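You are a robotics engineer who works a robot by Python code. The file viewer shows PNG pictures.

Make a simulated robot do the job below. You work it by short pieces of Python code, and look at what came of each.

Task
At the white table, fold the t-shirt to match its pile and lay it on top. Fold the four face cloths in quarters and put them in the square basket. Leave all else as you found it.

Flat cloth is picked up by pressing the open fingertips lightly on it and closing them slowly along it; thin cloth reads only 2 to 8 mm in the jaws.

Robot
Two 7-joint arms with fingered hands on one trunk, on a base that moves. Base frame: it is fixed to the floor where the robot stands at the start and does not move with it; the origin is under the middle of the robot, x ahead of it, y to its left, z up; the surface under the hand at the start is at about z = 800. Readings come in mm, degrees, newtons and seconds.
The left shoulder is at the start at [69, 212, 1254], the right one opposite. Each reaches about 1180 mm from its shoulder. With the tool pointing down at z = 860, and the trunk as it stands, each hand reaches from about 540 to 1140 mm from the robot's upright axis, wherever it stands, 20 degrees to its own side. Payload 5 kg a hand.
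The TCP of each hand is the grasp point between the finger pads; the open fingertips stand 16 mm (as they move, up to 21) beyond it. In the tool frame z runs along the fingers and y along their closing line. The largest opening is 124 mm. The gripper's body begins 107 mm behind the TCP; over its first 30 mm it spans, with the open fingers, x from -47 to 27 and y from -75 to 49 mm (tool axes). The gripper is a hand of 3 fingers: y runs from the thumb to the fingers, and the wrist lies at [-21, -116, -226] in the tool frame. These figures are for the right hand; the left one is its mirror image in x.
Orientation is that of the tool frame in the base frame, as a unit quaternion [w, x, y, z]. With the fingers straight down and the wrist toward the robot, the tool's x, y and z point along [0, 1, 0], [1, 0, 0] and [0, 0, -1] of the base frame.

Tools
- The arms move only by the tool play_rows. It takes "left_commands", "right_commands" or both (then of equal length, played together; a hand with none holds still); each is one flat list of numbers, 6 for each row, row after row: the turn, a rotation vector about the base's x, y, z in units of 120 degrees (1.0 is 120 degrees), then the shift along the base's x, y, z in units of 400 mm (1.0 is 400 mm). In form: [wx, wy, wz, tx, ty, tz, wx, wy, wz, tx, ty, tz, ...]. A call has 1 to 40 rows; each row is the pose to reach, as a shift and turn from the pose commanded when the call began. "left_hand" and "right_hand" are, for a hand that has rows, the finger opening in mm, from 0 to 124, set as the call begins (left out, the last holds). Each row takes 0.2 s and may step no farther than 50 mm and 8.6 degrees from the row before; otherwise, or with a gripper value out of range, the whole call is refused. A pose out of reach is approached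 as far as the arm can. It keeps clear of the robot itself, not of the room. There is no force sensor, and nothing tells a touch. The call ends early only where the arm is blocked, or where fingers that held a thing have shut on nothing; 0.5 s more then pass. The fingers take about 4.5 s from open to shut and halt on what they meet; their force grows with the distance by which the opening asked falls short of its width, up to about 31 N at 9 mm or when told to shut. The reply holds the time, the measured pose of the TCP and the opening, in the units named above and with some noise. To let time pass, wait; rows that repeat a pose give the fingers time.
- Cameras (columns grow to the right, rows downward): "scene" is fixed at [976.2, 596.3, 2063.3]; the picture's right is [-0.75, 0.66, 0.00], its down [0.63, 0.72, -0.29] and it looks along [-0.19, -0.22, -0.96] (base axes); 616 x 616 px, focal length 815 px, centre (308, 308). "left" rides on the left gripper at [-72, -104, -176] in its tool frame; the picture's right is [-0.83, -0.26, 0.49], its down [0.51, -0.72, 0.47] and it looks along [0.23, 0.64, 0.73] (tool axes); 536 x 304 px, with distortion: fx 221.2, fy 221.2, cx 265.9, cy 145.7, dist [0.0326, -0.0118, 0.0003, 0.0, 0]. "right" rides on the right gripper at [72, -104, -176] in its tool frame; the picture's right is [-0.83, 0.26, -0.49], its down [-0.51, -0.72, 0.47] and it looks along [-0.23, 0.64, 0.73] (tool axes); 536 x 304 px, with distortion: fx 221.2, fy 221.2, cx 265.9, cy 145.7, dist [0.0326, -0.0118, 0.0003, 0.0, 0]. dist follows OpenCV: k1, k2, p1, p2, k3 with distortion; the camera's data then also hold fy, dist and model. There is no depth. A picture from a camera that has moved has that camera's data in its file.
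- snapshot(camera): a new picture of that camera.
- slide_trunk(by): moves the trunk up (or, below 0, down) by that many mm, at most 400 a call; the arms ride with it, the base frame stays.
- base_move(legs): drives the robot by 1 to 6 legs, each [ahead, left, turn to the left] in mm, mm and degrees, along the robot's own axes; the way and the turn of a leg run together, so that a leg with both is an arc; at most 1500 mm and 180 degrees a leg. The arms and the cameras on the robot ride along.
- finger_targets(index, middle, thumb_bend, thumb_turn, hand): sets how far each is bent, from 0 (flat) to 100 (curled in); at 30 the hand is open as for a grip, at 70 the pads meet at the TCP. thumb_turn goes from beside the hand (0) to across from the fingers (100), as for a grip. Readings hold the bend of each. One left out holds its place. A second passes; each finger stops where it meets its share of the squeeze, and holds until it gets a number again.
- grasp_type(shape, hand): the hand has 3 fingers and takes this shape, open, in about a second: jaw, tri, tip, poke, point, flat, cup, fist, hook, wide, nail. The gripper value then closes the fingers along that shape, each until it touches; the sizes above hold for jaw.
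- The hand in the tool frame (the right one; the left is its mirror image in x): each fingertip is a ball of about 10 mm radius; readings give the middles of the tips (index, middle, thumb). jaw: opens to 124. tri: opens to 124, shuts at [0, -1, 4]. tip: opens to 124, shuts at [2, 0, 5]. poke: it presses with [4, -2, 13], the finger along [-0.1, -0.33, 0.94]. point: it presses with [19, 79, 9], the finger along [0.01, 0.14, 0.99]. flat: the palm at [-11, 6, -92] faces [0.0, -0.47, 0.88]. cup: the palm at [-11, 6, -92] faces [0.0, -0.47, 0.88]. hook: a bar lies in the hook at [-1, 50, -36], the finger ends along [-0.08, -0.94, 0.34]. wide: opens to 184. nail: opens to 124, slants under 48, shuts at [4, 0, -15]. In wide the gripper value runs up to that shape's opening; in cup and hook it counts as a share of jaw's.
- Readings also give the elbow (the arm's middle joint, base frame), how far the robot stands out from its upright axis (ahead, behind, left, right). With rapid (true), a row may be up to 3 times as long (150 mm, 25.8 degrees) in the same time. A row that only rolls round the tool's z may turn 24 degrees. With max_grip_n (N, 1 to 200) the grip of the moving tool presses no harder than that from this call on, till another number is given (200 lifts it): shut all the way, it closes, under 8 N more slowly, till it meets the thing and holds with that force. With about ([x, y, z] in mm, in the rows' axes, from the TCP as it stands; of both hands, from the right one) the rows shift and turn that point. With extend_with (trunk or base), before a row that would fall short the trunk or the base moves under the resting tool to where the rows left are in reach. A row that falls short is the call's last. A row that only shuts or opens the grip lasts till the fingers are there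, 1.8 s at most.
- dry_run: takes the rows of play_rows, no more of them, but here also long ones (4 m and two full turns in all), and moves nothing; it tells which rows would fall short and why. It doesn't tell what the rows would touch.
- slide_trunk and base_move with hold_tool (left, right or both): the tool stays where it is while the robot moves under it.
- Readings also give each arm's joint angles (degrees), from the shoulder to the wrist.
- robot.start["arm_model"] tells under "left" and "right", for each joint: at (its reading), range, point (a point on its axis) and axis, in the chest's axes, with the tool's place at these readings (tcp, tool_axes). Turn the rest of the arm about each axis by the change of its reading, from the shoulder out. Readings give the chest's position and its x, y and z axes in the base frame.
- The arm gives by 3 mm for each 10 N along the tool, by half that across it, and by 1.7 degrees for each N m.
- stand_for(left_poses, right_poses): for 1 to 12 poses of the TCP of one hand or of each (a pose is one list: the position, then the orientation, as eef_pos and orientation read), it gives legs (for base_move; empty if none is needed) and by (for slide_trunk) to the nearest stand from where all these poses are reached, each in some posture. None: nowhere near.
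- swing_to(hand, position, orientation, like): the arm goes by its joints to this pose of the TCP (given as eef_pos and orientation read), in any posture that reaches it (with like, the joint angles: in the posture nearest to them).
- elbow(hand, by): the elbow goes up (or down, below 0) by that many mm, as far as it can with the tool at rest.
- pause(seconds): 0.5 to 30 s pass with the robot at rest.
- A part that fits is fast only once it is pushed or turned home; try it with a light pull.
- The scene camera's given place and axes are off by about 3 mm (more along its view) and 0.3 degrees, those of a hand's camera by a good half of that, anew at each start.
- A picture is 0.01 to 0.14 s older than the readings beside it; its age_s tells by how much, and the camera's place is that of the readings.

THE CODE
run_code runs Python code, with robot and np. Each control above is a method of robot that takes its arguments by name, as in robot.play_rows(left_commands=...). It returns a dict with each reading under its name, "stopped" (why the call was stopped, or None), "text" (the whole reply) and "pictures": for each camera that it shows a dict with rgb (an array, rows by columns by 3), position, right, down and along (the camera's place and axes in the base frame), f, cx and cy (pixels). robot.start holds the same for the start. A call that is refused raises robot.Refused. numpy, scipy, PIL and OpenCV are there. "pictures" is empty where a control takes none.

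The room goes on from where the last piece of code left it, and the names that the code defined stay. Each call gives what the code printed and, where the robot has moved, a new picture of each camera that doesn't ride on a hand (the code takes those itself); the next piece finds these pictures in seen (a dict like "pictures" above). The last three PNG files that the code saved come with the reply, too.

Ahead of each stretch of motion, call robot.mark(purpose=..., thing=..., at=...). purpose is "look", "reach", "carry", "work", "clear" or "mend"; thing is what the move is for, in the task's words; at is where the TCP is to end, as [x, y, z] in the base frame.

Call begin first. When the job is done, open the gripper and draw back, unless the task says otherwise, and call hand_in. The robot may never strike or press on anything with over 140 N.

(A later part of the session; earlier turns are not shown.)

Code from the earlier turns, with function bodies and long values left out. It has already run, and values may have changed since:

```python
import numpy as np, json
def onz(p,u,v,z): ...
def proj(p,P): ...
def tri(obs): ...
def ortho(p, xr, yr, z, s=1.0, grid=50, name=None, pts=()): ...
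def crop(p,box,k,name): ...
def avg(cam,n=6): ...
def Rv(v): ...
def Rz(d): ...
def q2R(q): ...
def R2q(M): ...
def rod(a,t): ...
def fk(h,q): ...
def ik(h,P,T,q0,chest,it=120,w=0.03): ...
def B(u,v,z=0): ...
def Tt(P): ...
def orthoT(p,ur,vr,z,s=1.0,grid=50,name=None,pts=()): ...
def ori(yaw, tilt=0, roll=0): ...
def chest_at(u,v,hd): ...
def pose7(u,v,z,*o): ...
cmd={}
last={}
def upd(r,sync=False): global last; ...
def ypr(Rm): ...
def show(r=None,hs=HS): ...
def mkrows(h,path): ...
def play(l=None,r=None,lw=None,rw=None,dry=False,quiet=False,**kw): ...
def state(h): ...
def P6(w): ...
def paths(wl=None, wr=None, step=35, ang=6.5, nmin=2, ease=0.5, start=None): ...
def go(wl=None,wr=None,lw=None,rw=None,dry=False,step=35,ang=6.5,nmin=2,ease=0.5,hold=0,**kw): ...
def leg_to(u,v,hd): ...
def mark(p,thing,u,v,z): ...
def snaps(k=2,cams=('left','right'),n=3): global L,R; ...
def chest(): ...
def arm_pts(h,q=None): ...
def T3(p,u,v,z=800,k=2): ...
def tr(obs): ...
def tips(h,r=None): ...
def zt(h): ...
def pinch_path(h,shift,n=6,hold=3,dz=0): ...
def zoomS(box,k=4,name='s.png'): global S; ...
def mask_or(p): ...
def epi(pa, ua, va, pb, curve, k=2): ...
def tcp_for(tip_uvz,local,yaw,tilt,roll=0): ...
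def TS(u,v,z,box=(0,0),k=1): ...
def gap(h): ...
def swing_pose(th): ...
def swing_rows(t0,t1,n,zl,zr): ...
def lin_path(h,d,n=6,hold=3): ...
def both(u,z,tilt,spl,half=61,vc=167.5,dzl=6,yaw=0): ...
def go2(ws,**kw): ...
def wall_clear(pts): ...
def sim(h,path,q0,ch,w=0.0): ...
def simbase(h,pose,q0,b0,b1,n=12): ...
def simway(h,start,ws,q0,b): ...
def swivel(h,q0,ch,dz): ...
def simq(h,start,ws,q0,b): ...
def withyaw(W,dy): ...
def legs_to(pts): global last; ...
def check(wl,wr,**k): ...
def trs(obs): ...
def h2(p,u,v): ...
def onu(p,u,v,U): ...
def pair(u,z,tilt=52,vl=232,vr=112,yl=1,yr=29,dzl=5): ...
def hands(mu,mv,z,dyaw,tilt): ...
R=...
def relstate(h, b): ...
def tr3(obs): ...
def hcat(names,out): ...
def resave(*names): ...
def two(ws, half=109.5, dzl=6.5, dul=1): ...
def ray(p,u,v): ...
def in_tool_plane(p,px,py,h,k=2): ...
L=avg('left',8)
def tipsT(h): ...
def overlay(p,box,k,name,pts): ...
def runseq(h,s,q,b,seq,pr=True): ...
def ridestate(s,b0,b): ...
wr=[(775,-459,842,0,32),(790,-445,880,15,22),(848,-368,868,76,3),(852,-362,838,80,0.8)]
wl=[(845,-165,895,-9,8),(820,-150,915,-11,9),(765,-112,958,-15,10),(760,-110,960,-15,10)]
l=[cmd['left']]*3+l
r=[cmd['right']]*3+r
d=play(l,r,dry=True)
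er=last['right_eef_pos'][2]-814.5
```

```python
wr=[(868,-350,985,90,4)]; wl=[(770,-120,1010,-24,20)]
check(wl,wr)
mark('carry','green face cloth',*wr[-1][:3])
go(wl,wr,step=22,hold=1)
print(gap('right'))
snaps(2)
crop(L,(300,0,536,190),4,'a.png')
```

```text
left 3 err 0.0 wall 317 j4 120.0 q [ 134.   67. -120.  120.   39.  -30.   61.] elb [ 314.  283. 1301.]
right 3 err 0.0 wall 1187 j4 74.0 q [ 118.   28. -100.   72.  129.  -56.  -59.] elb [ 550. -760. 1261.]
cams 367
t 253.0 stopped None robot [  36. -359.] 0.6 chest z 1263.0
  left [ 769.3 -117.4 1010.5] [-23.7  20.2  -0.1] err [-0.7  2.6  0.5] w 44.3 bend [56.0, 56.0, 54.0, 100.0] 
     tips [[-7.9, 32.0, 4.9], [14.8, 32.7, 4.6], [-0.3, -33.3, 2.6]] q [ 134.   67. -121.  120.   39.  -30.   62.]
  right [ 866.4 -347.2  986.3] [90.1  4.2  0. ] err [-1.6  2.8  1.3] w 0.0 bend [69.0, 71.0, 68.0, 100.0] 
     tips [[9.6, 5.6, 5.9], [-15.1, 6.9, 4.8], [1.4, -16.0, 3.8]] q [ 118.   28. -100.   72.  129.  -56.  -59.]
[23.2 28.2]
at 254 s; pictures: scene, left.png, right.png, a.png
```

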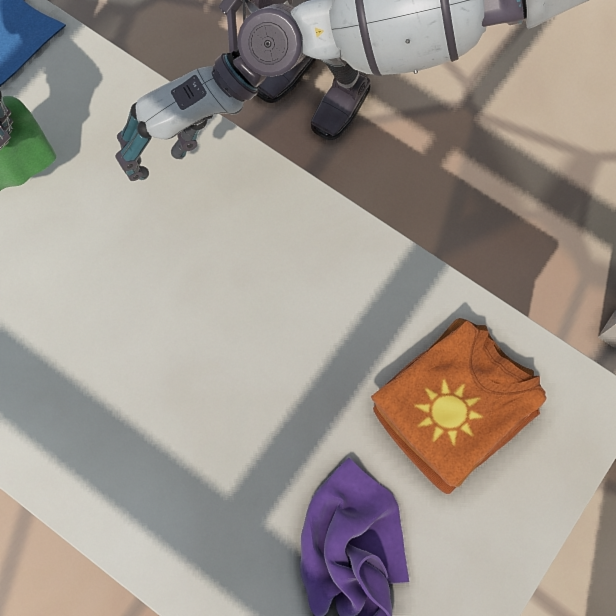

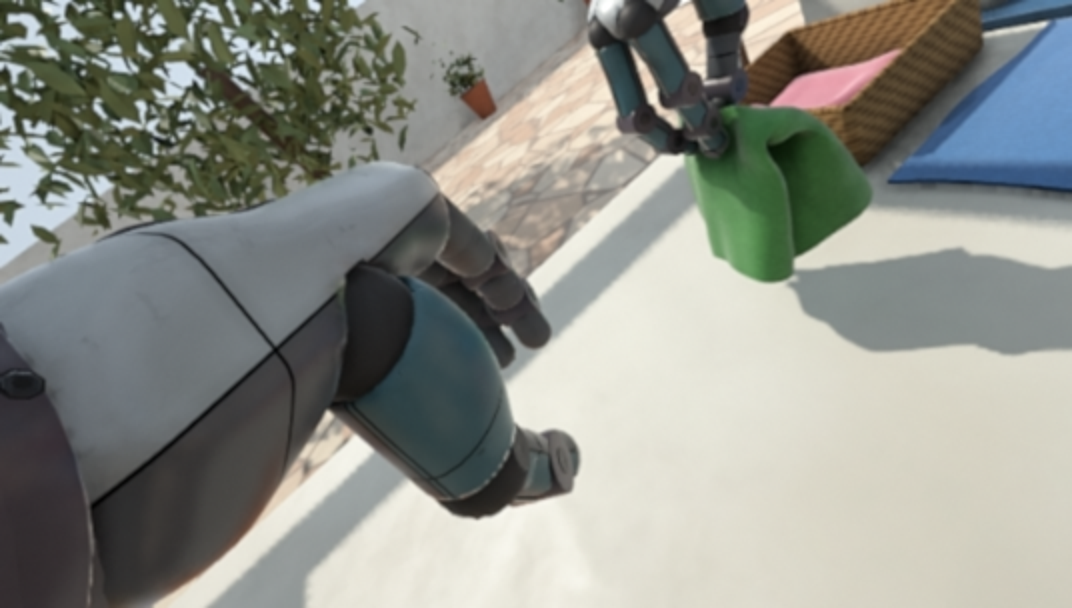

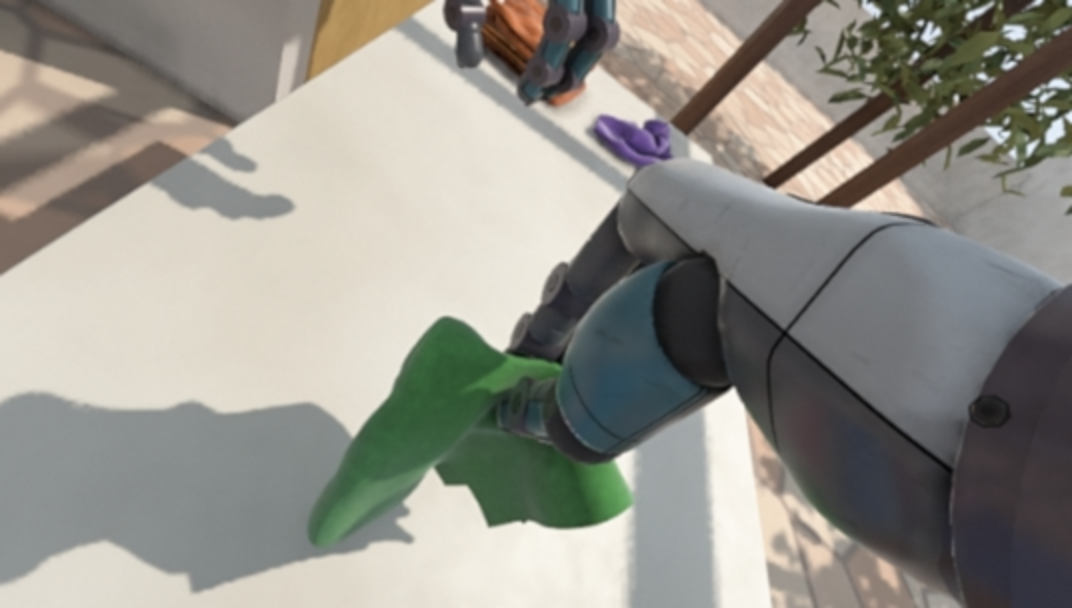

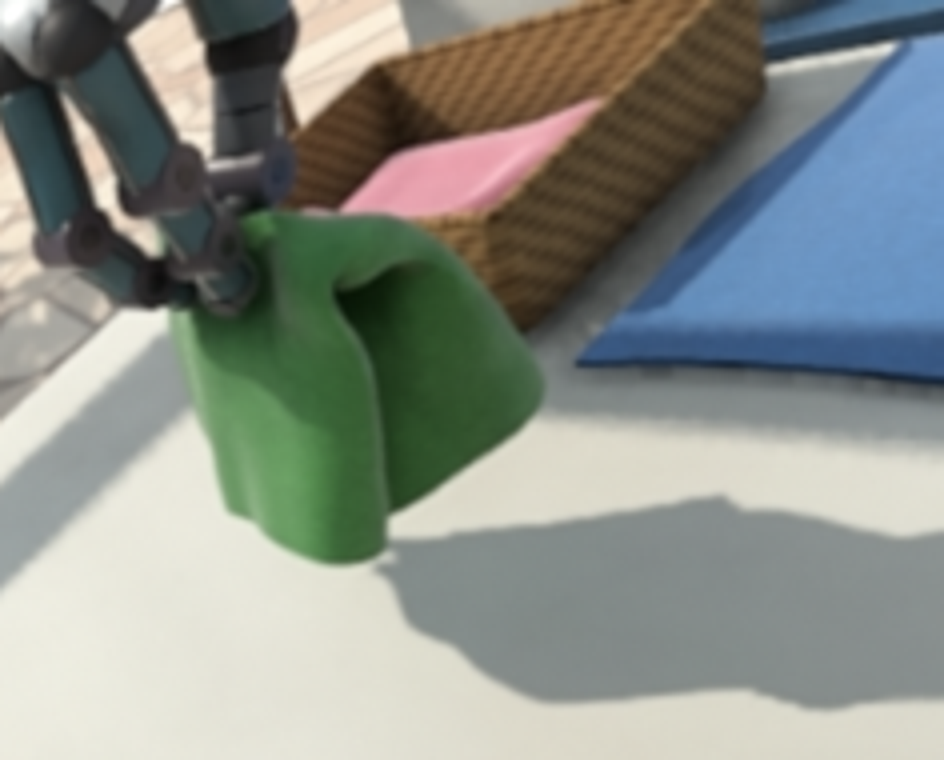

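```python
print('thumb tube end',tr([(L,869,198),(R,318,538)]))
print('ridge tube end',tr([(L,785,112),(R,447,320)]))
print('open corner',tr([(L,795,257),(R,490,526)]),tr([(L,795,257),(R,445,483)]))
S=avg('scene',4); crop(S,(0,70,110,210),8,'a.png')
crop(R,(130,130,340,300),6,'b.png')
```

```text
thumb tube end (array([ 819.2, -415.8,  876.3]), [0.8, 0.8])
ridge tube end (array([ 810.2, -350.7,  999.7]), [2.3, 2.3])
open corner (array([ 900.1, -377.2,  834. ]), [25.8, 25.8]) (array([ 868.8, -363. ,  848.6]), [11.6, 11.6])
at 254 s; pictures: a.png, b.png
```

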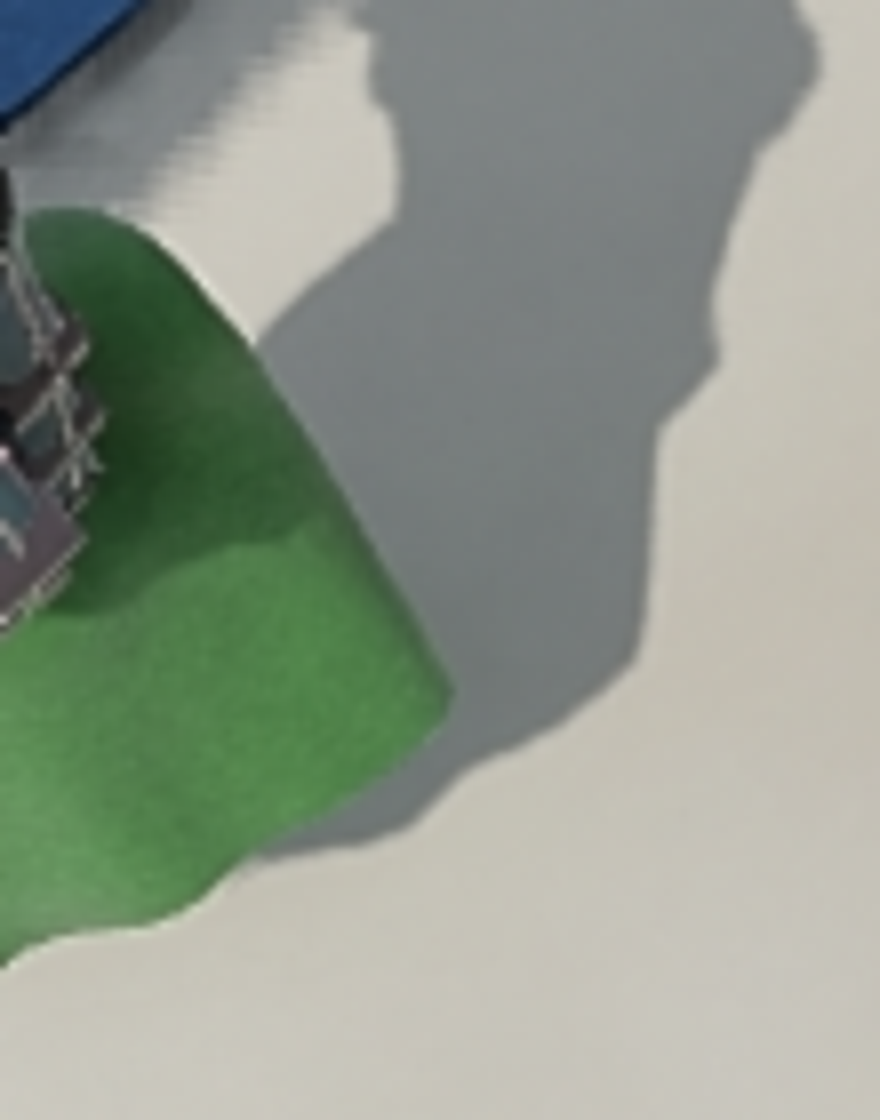

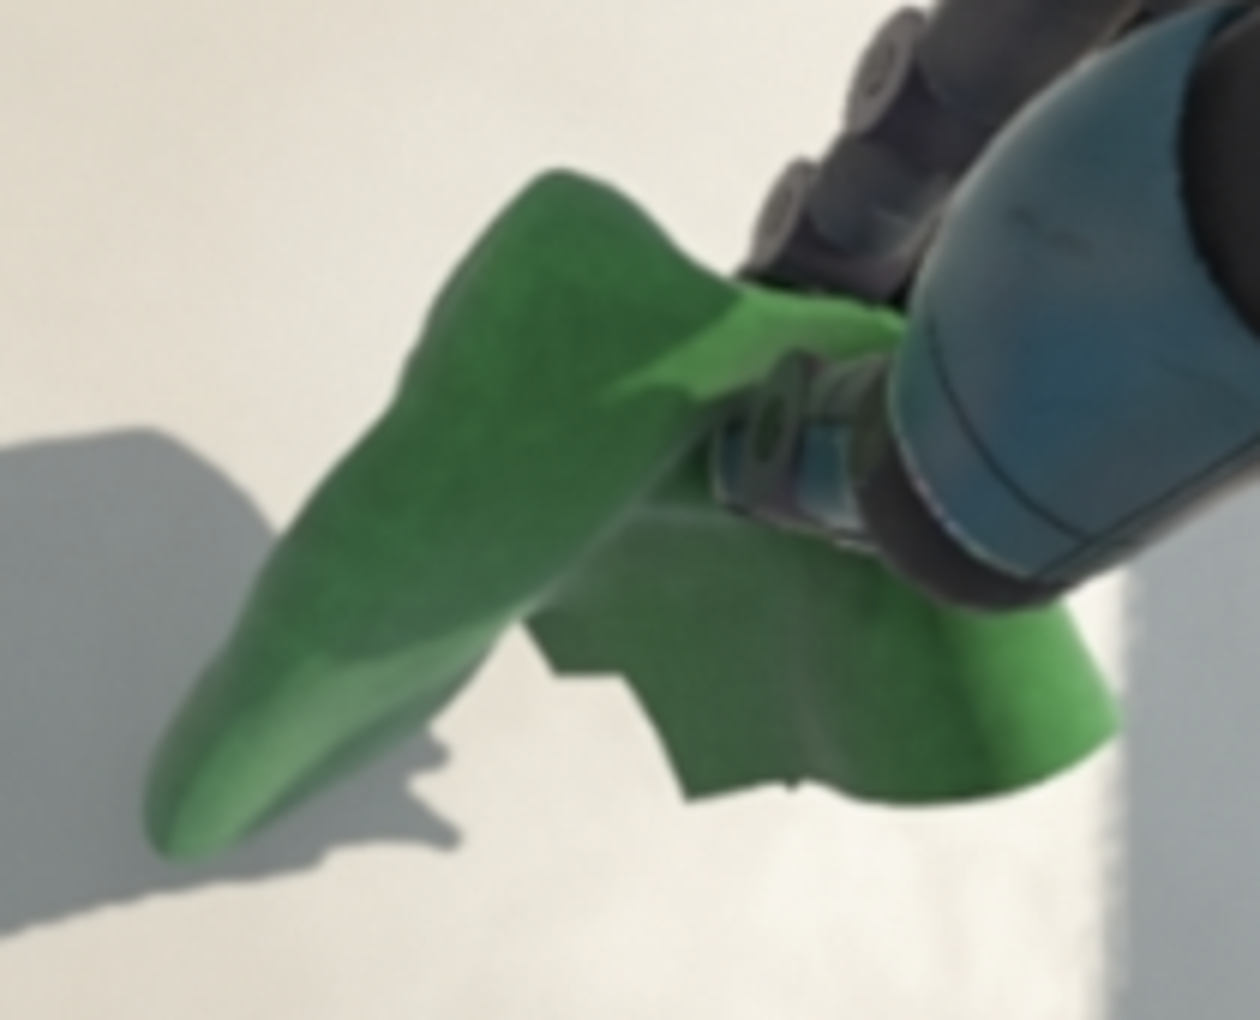

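```python
b=(125,-455,0)
mark('carry','green face cloth',*relstate('right',b)[:3])
upd(robot.base_move(legs=[leg_to(*b)]),True); show()
print(gap('right'))
snaps(2)
```

```text
t 256.0 stopped None robot [ 130. -456.] 0.0 chest z 1263.2
  left [ 858.1 -219.5 1011.4] [-24.3  20.3  -0. ] err [0. 0. 0.] w 44.3 bend [56.0, 56.0, 54.0, 100.0] 
     tips [[-7.9, 32.0, 4.9], [14.8, 32.7, 4.6], [-0.3, -33.3, 2.6]] q [ 134.   67. -121.  120.   39.  -30.   62.]
  right [ 953.  -450.5  987.8] [89.6  4.1 -0.1] err [0. 0. 0.] w 0.0 bend [69.0, 71.0, 68.0, 100.0] 
     tips [[9.6, 5.6, 5.9], [-15.1, 6.9, 4.8], [1.4, -16.0, 3.8]] q [ 118.   28. -100.   72.  129.  -56.  -59.]
[23.2 28.2]
at 257 s; pictures: scene, left.png, right.png
```

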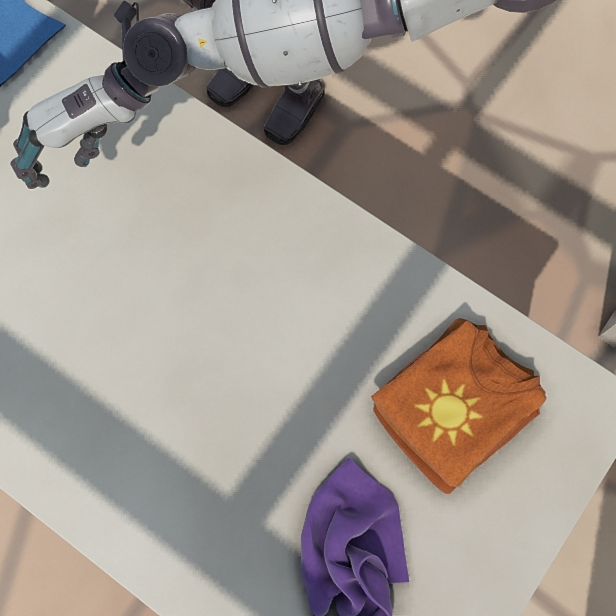

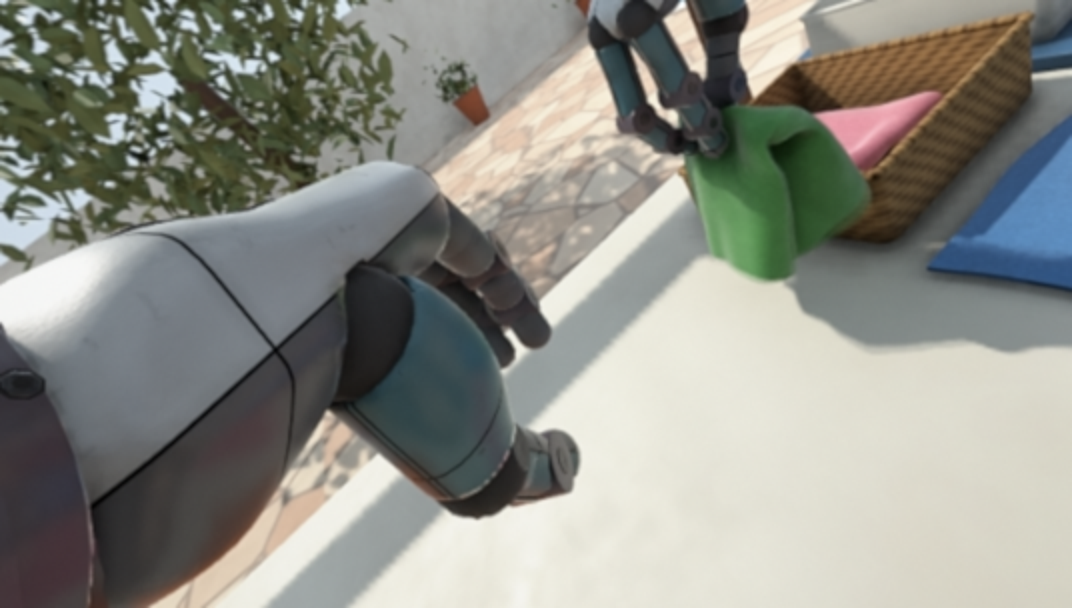

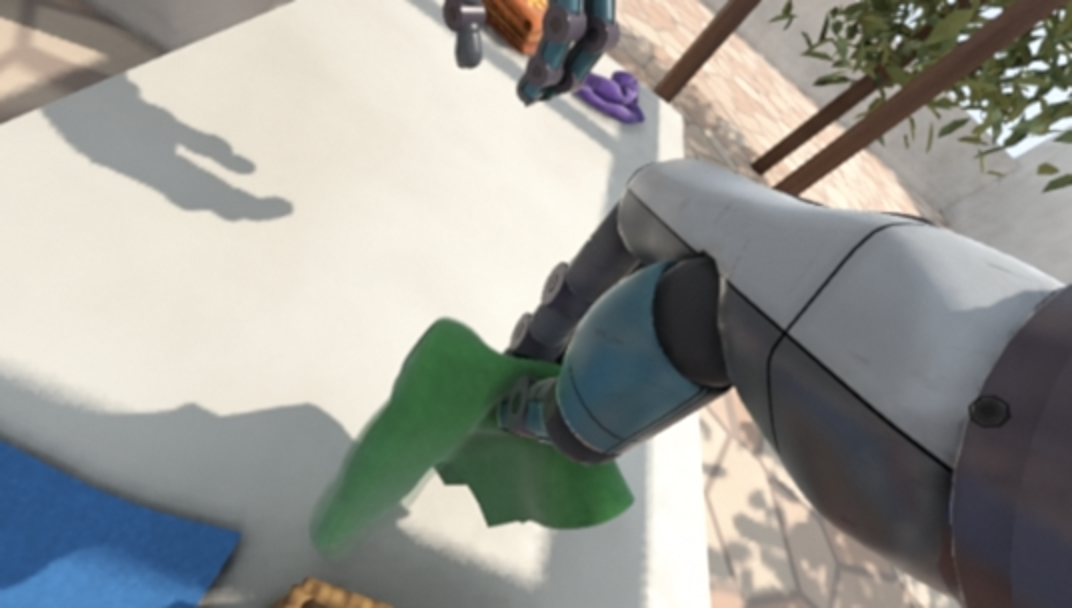

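```python
wr=[(995,-455,955,90,10),(1010,-490,928,90,16),(1012,-550,918,90,20),(1010,-610,905,90,17)]
wl=[(855,-245,1014,-24,20),(848,-290,1020,-24,18),(840,-340,1026,-23,17),(832,-385,1030,-22,16)]
check(wl,wr,step=20)
d=go(wl,wr,dry=True,step=20); assert 'every row is in reach' in d['text']
mark('carry','green face cloth',1000,-712,853)
go(wl,wr,step=20)
print(gap('right'))
snaps(2)
crop(L,(250,0,486,190),4,'a.png')
```

```text
left 12 err 0.0 wall 440 j4 125.0 q [ 131.   49. -114.  125.   37.  -50.   79.] elb [ 524.   98. 1331.]
right 12 err 0.0 wall 1282 j4 69.0 q [104.  32. -88.  50. 141. -69. -88.] elb [ 608. -890. 1168.]
cams 404
every row is in reach
left fingertips at the last pose, as now bent (base frame): [[927.0, -209.0, 1034.0], [931.0, -187.0, 1034.0], [866.0, -191.0, 1018.0]]
right fingertips at the last pose, as now bent (base frame): [[1108.0, -372.0, 900.0], [1132.0, -367.0, 901.0], [1121.0, -391.0, 895.0]]
t 261.1 stopped None robot [ 124. -457.] -0.3 chest z 1263.3
  left [ 832.5 -385.8 1030.4] [-22.3  16.    0.1] err [ 0.5 -0.8  0.4] w 44.3 bend [56.0, 56.0, 54.0, 100.0] 
     tips [[-7.9, 32.0, 4.9], [14.8, 32.7, 4.6], [-0.3, -33.3, 2.6]] q [ 131.   49. -114.  125.   37.  -50.   78.]
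  right [1011.2 -610.7  904.4] [89.7 16.9  0.2] err [ 1.2 -0.7 -0.6] w 0.0 bend [68.0, 71.0, 68.0, 100.0] 
     tips [[8.3, 5.1, 6.3], [-15.2, 5.0, 5.4], [0.7, -16.2, 3.4]] q [102.  32. -85.  51. 137. -70. -86.]
[22.8 26.6]
at 261 s; pictures: scene, left.png, right.png, a.png
```

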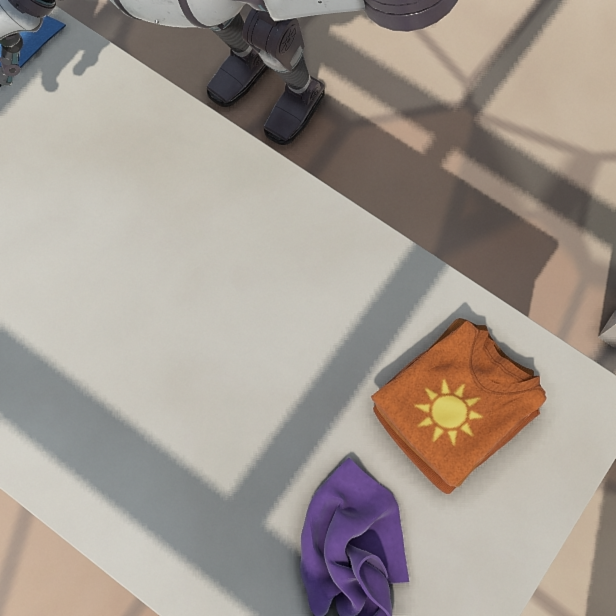

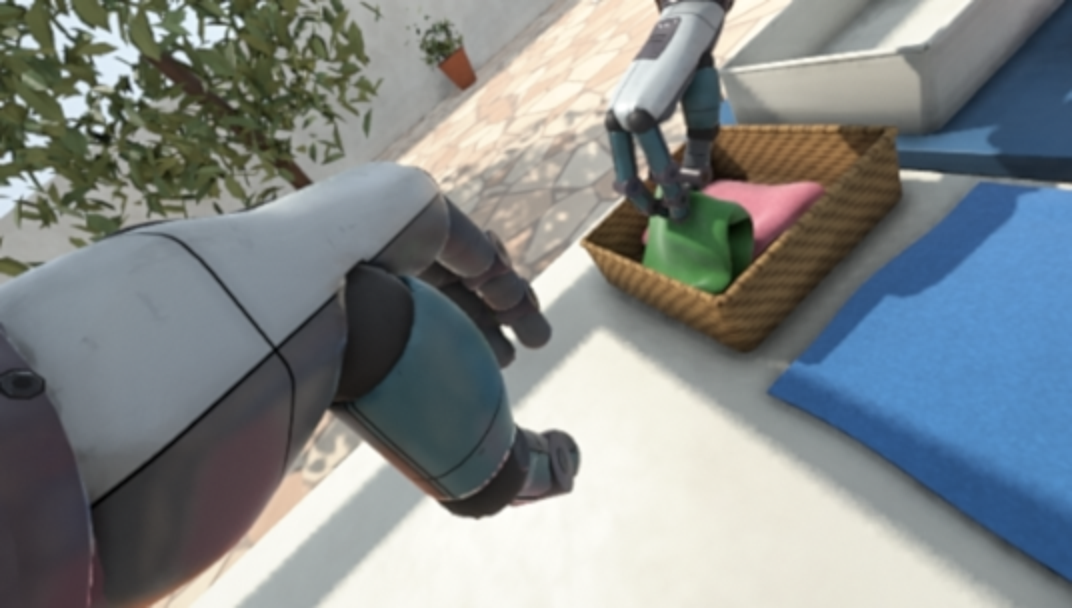

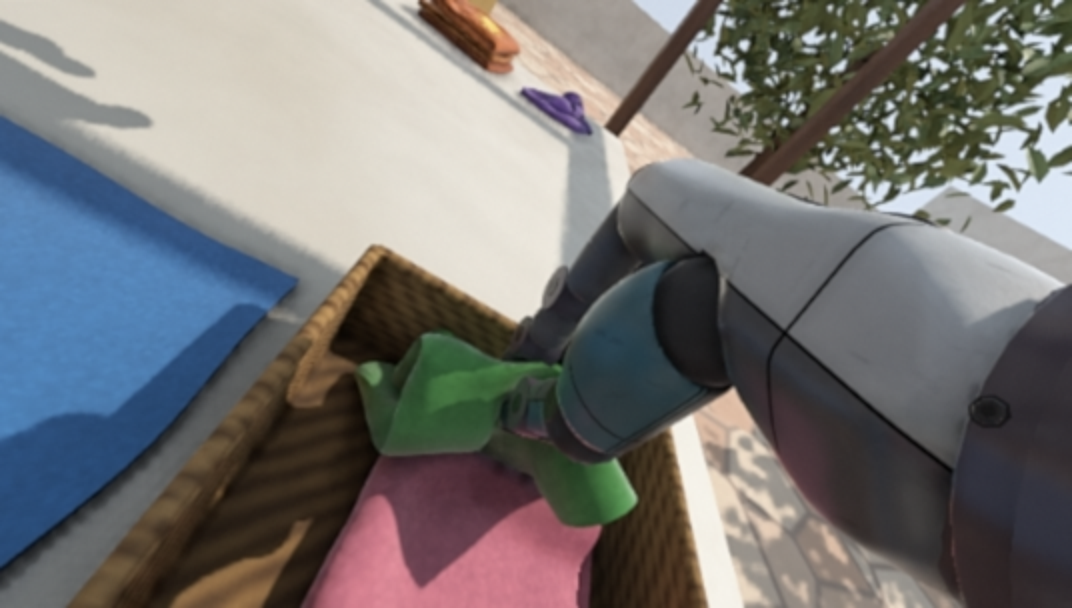

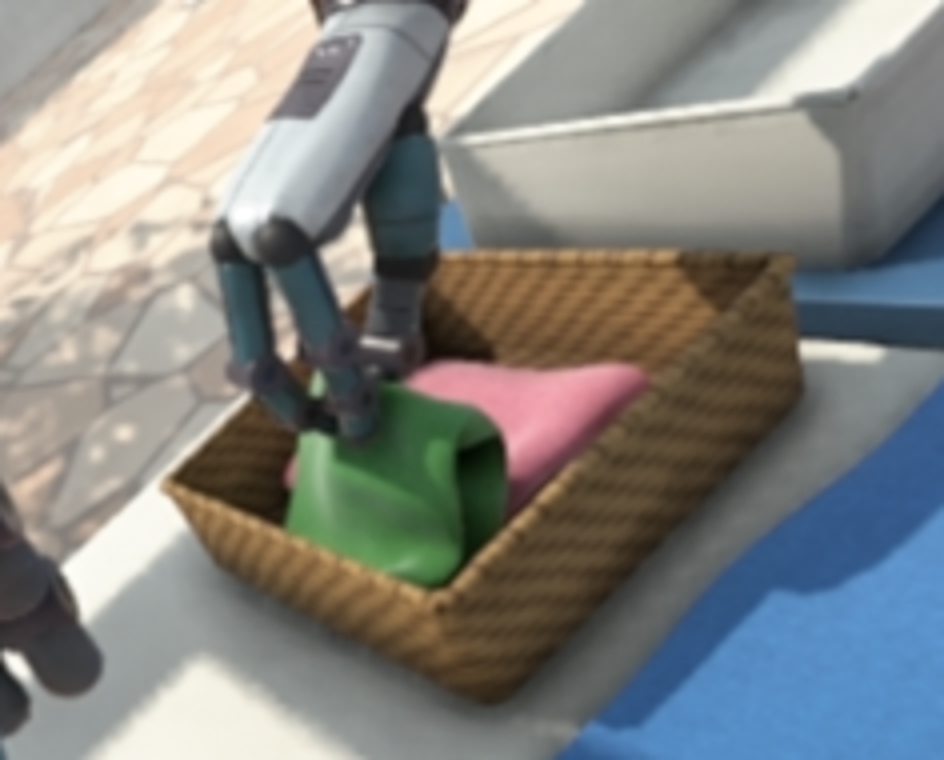

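```python
print([T3(L,*p,881)[:2].round().tolist() for p in [(719,300),(896,128),(582,242)]],T3(R,375,247,876),T3(R,297,280,800))
print(tr([(L,719,300),(R,375,247)]))
L=avg('left',8);R=avg('right',8)
crop(R,(160,150,330,280),7,'b.png'); crop(L,(280,70,420,180),8,'a.png')
```

```text
[[917.0, -544.0], [916.0, -767.0], [1138.0, -541.0]] [ 907.8 -541.   876. ] [ 869.3 -518.   800. ]
(array([ 911.8, -544.4,  881.8]), [4.2, 4.2])
at 261 s; pictures: b.png, a.png
```

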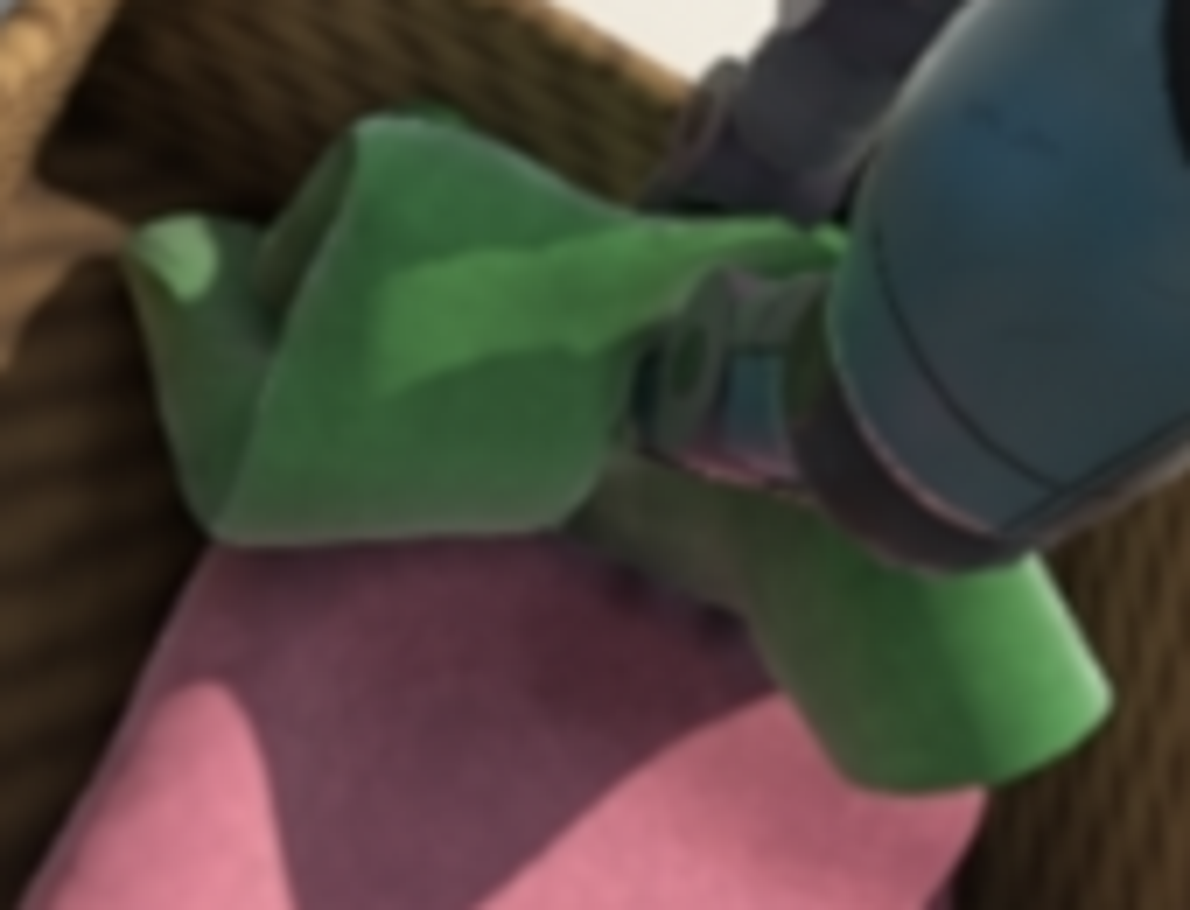

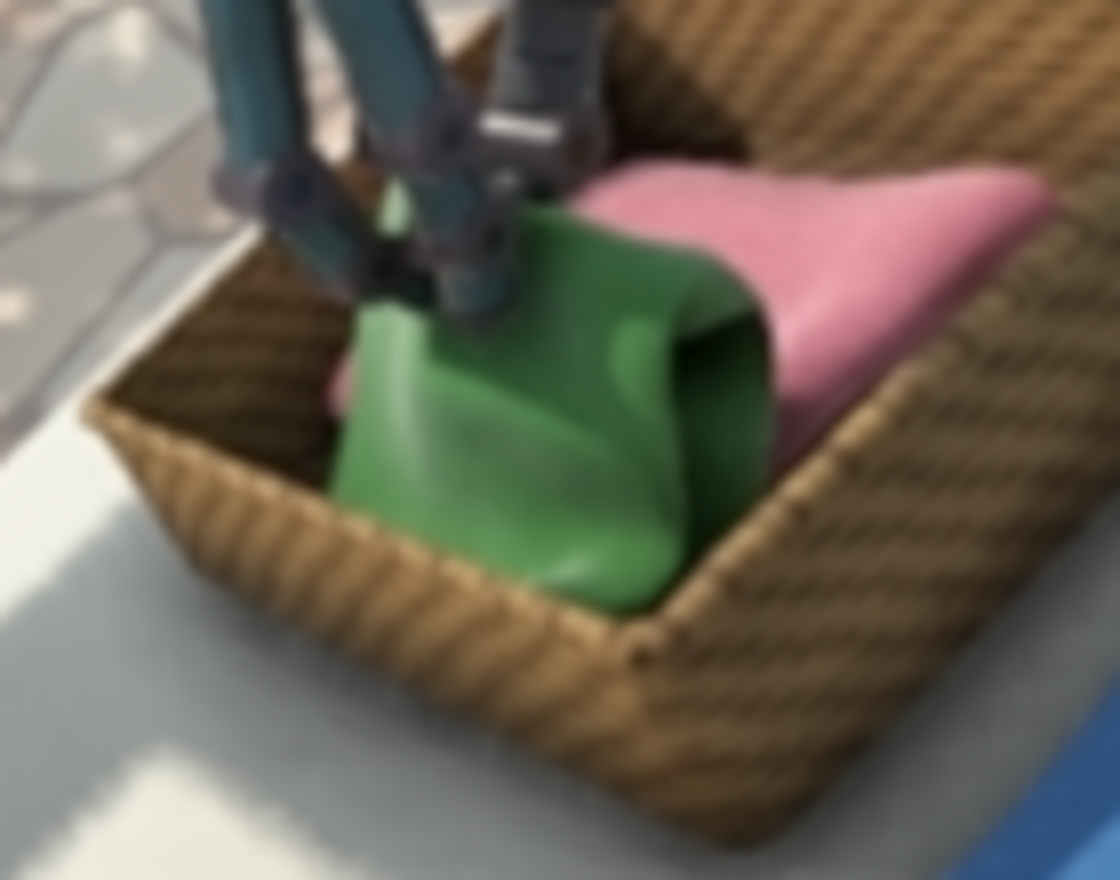

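```python
wr=[(1006,-660,920,90,14),(1001,-700,888,90,9),(999,-712,855,90,4)]
check(None,wr,step=16)
d=go(None,wr,dry=True,step=16); assert 'every row is in reach' in d['text']
mark('carry','green face cloth',999,-712,855)
go(None,wr,step=16,hold=1)
print(gap('right'))
snaps(2)
crop(L,(280,30,470,180),6,'a.png')
```

```text
right 9 err 0.0 wall 1285 j4 52.0 q [104.  36. -90.  51. 129. -71. -87.] elb [ 594. -919. 1167.]
every row is in reach
right fingertips at the last pose, as now bent (base frame): [[1121.0, -476.0, 848.0], [1144.0, -471.0, 849.0], [1134.0, -494.0, 849.0]]
t 263.4 stopped None robot [ 124. -457.] -0.3 chest z 1262.6
  right [ 999.9 -712.7  855.1] [89.8  4.1  0.3] err [ 0.9 -0.7  0.1] w 0.0 bend [69.0, 71.0, 68.0, 100.0] 
     tips [[9.3, 4.0, 4.7], [-14.8, 3.9, 3.9], [0.0, -16.9, 3.7]] q [104.  36. -91.  50. 130. -71. -87.]
[22.9 25.5]
at 264 s; pictures: scene, left.png, right.png, a.png
```

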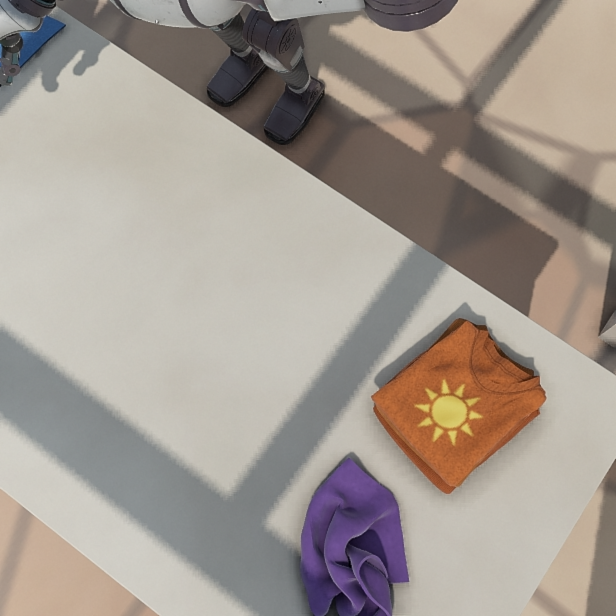

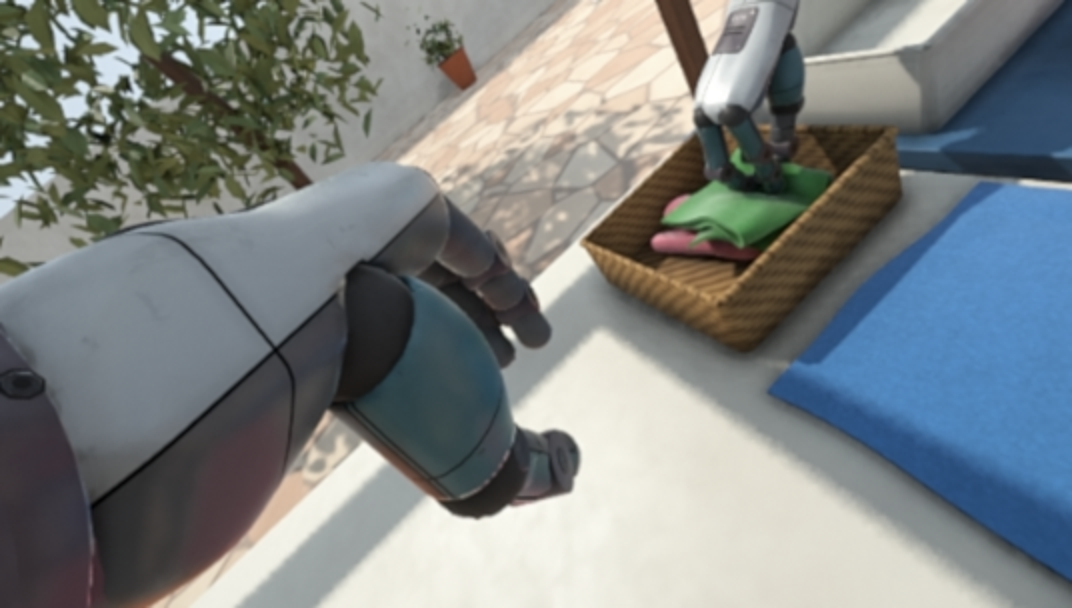

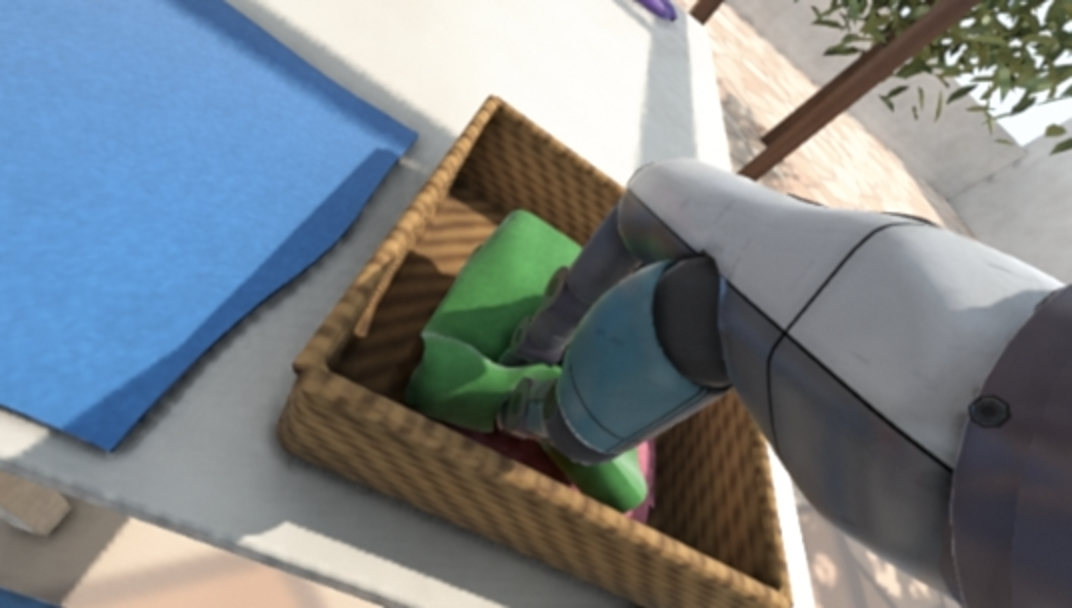

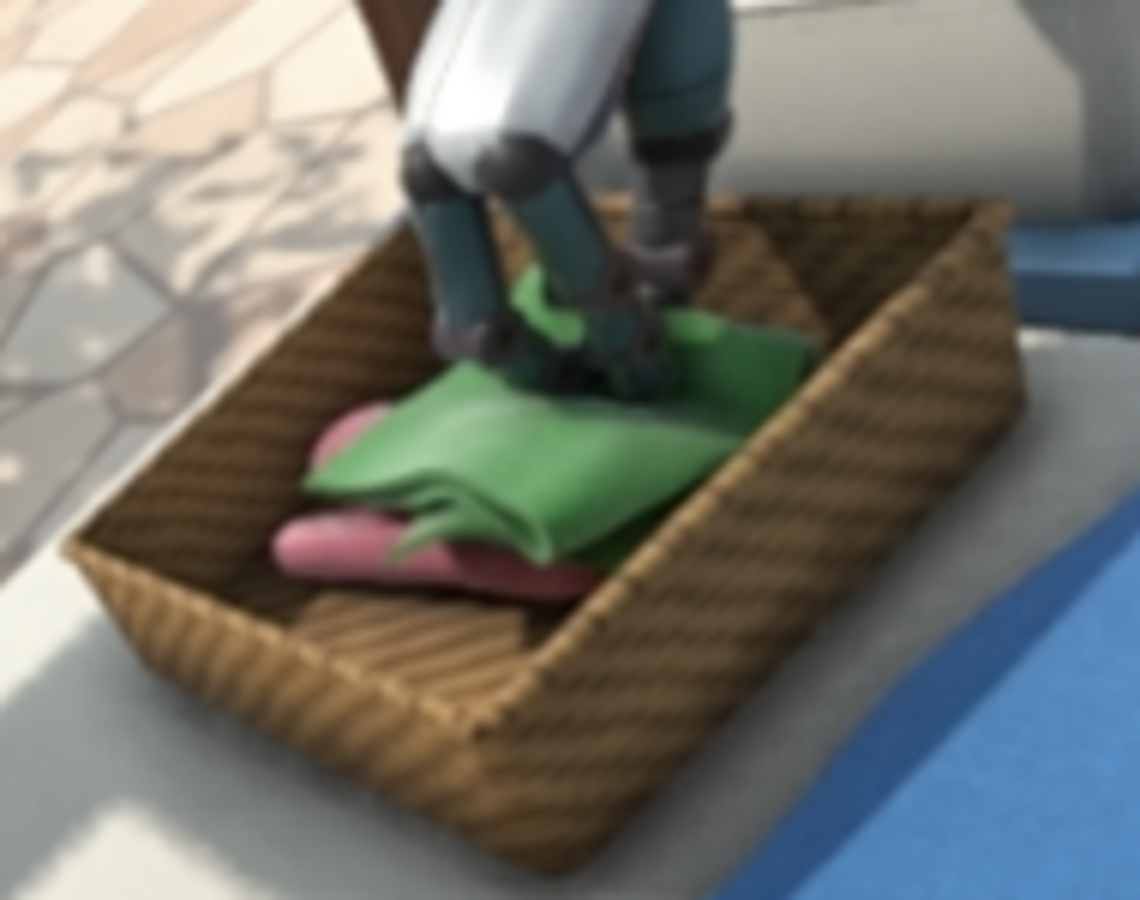

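```python
L=avg('left',10);R=avg('right',10)
orthoT(L,(890,1160),(-800,-530),850,4,50,'a.png')
orthoT(R,(890,1160),(-800,-530),845,4,50,'b.png')
crop(L,(315,65,425,140),10,'c.png')
```

```text
at 264 s; pictures: a.png, b.png, c.png
```

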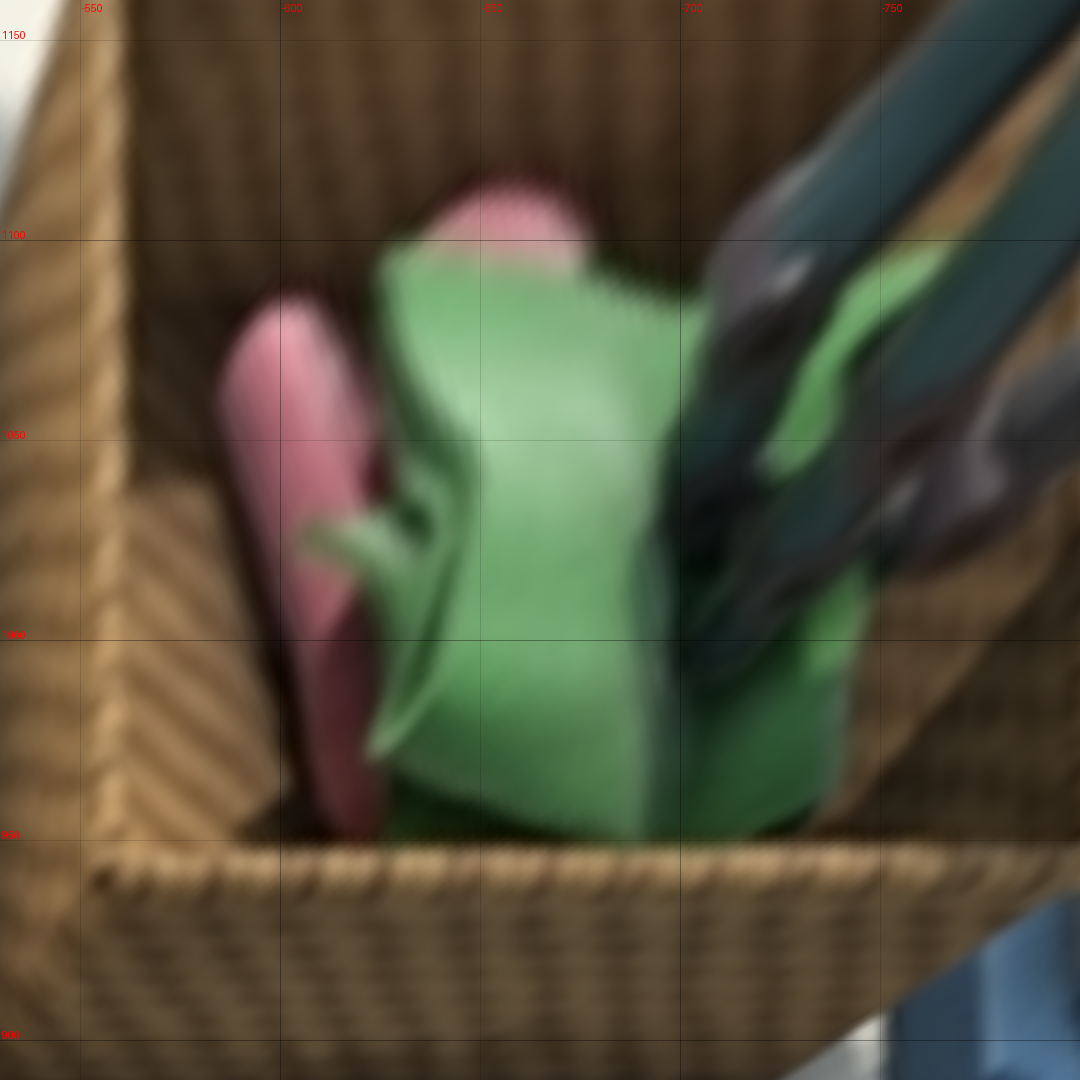

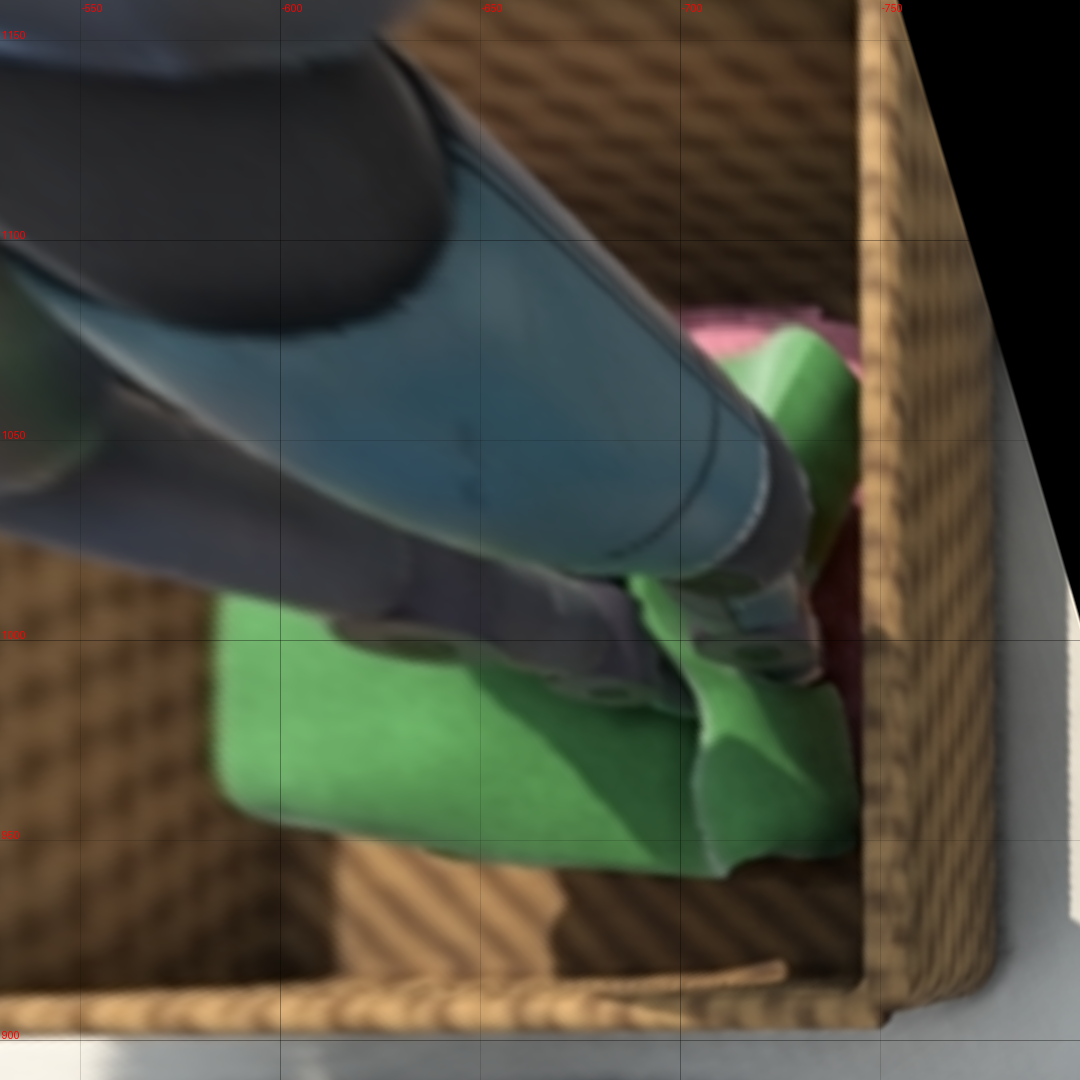

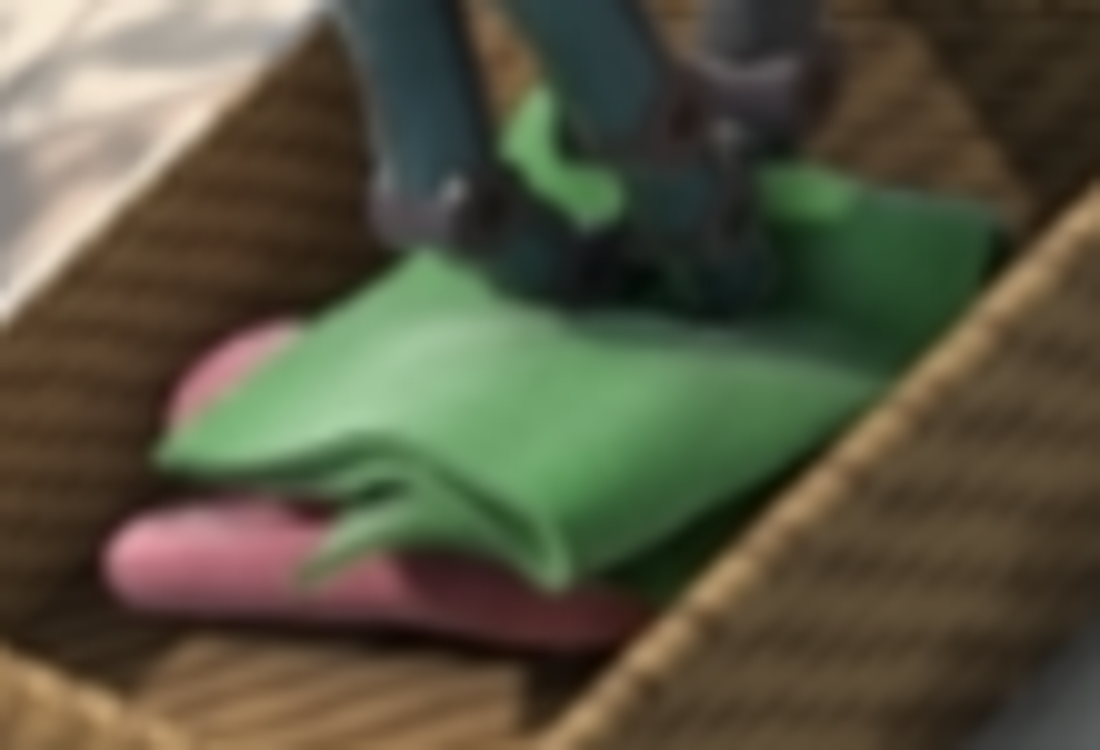

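```python
wr=[(1000,-700,890,90,4),(1002,-668,945,90,3),(1000,-650,1005,85,2),(930,-620,1030,55,1),(800,-600,1020,20,0)]
wl=[(834,-380,1032,-22,16),(838,-370,1035,-23,16),(845,-360,1038,-24,16),(870,-340,1042,-30,15),(900,-330,1045,-36,14)]
check(wl,wr,step=28)
d=go(wl,wr,dry=True,step=28); assert 'every row is in reach' in d['text']
mark('mend','green face cloth',*wr[-1][:3])
go(wl,wr,step=28,hold=1)
print(gap('right'))
snaps(2,n=6)
crop(L,(280,20,470,180),6,'a.png')
```

```text
left 18 err 0.0 wall 540 j4 125.0 q [ 140.   50. -124.  111.   66.  -26.   43.] elb [ 503.  106. 1371.]
right 18 err 0.0 wall 1285 j4 123.0 q [ 137.   54. -116.  123.   63.  -53.   60.] elb [  488. -1036.  1348.]
cams 272
every row is in reach
left fingertips at the last pose, as now bent (base frame): [[978.0, -148.0, 1047.0], [987.0, -127.0, 1047.0], [923.0, -115.0, 1034.0]]
right fingertips at the last pose, as now bent (base frame): [[911.0, -403.0, 1014.0], [923.0, -423.0, 1015.0], [898.0, -422.0, 1015.0]]
t 268.2 stopped None robot [ 124. -457.] -0.3 chest z 1263.3
  left [ 901.2 -330.9 1044.6] [-35.9  13.7  -0.1] err [ 1.2 -0.9 -0.4] w 44.3 bend [56.0, 56.0, 54.0, 100.0] 
     tips [[-7.9, 32.0, 4.9], [14.8, 32.7, 4.6], [-0.3, -33.3, 2.6]] q [ 140.   50. -124.  110.   66.  -26.   43.]
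  right [ 801.1 -601.2 1019.7] [19.9 -0.1 -0.1] err [ 1.1 -1.2 -0.3] w 0.0 bend [70.0, 71.0, 68.0, 100.0] 
     tips [[9.1, 1.9, 5.0], [-13.5, 6.0, 6.0], [-3.1, -16.9, 3.0]] q [ 134.   55. -113.  123.   63.  -55.   59.]
[22.5 25.3]
at 270 s; pictures: scene, left.png, right.png, a.png
```

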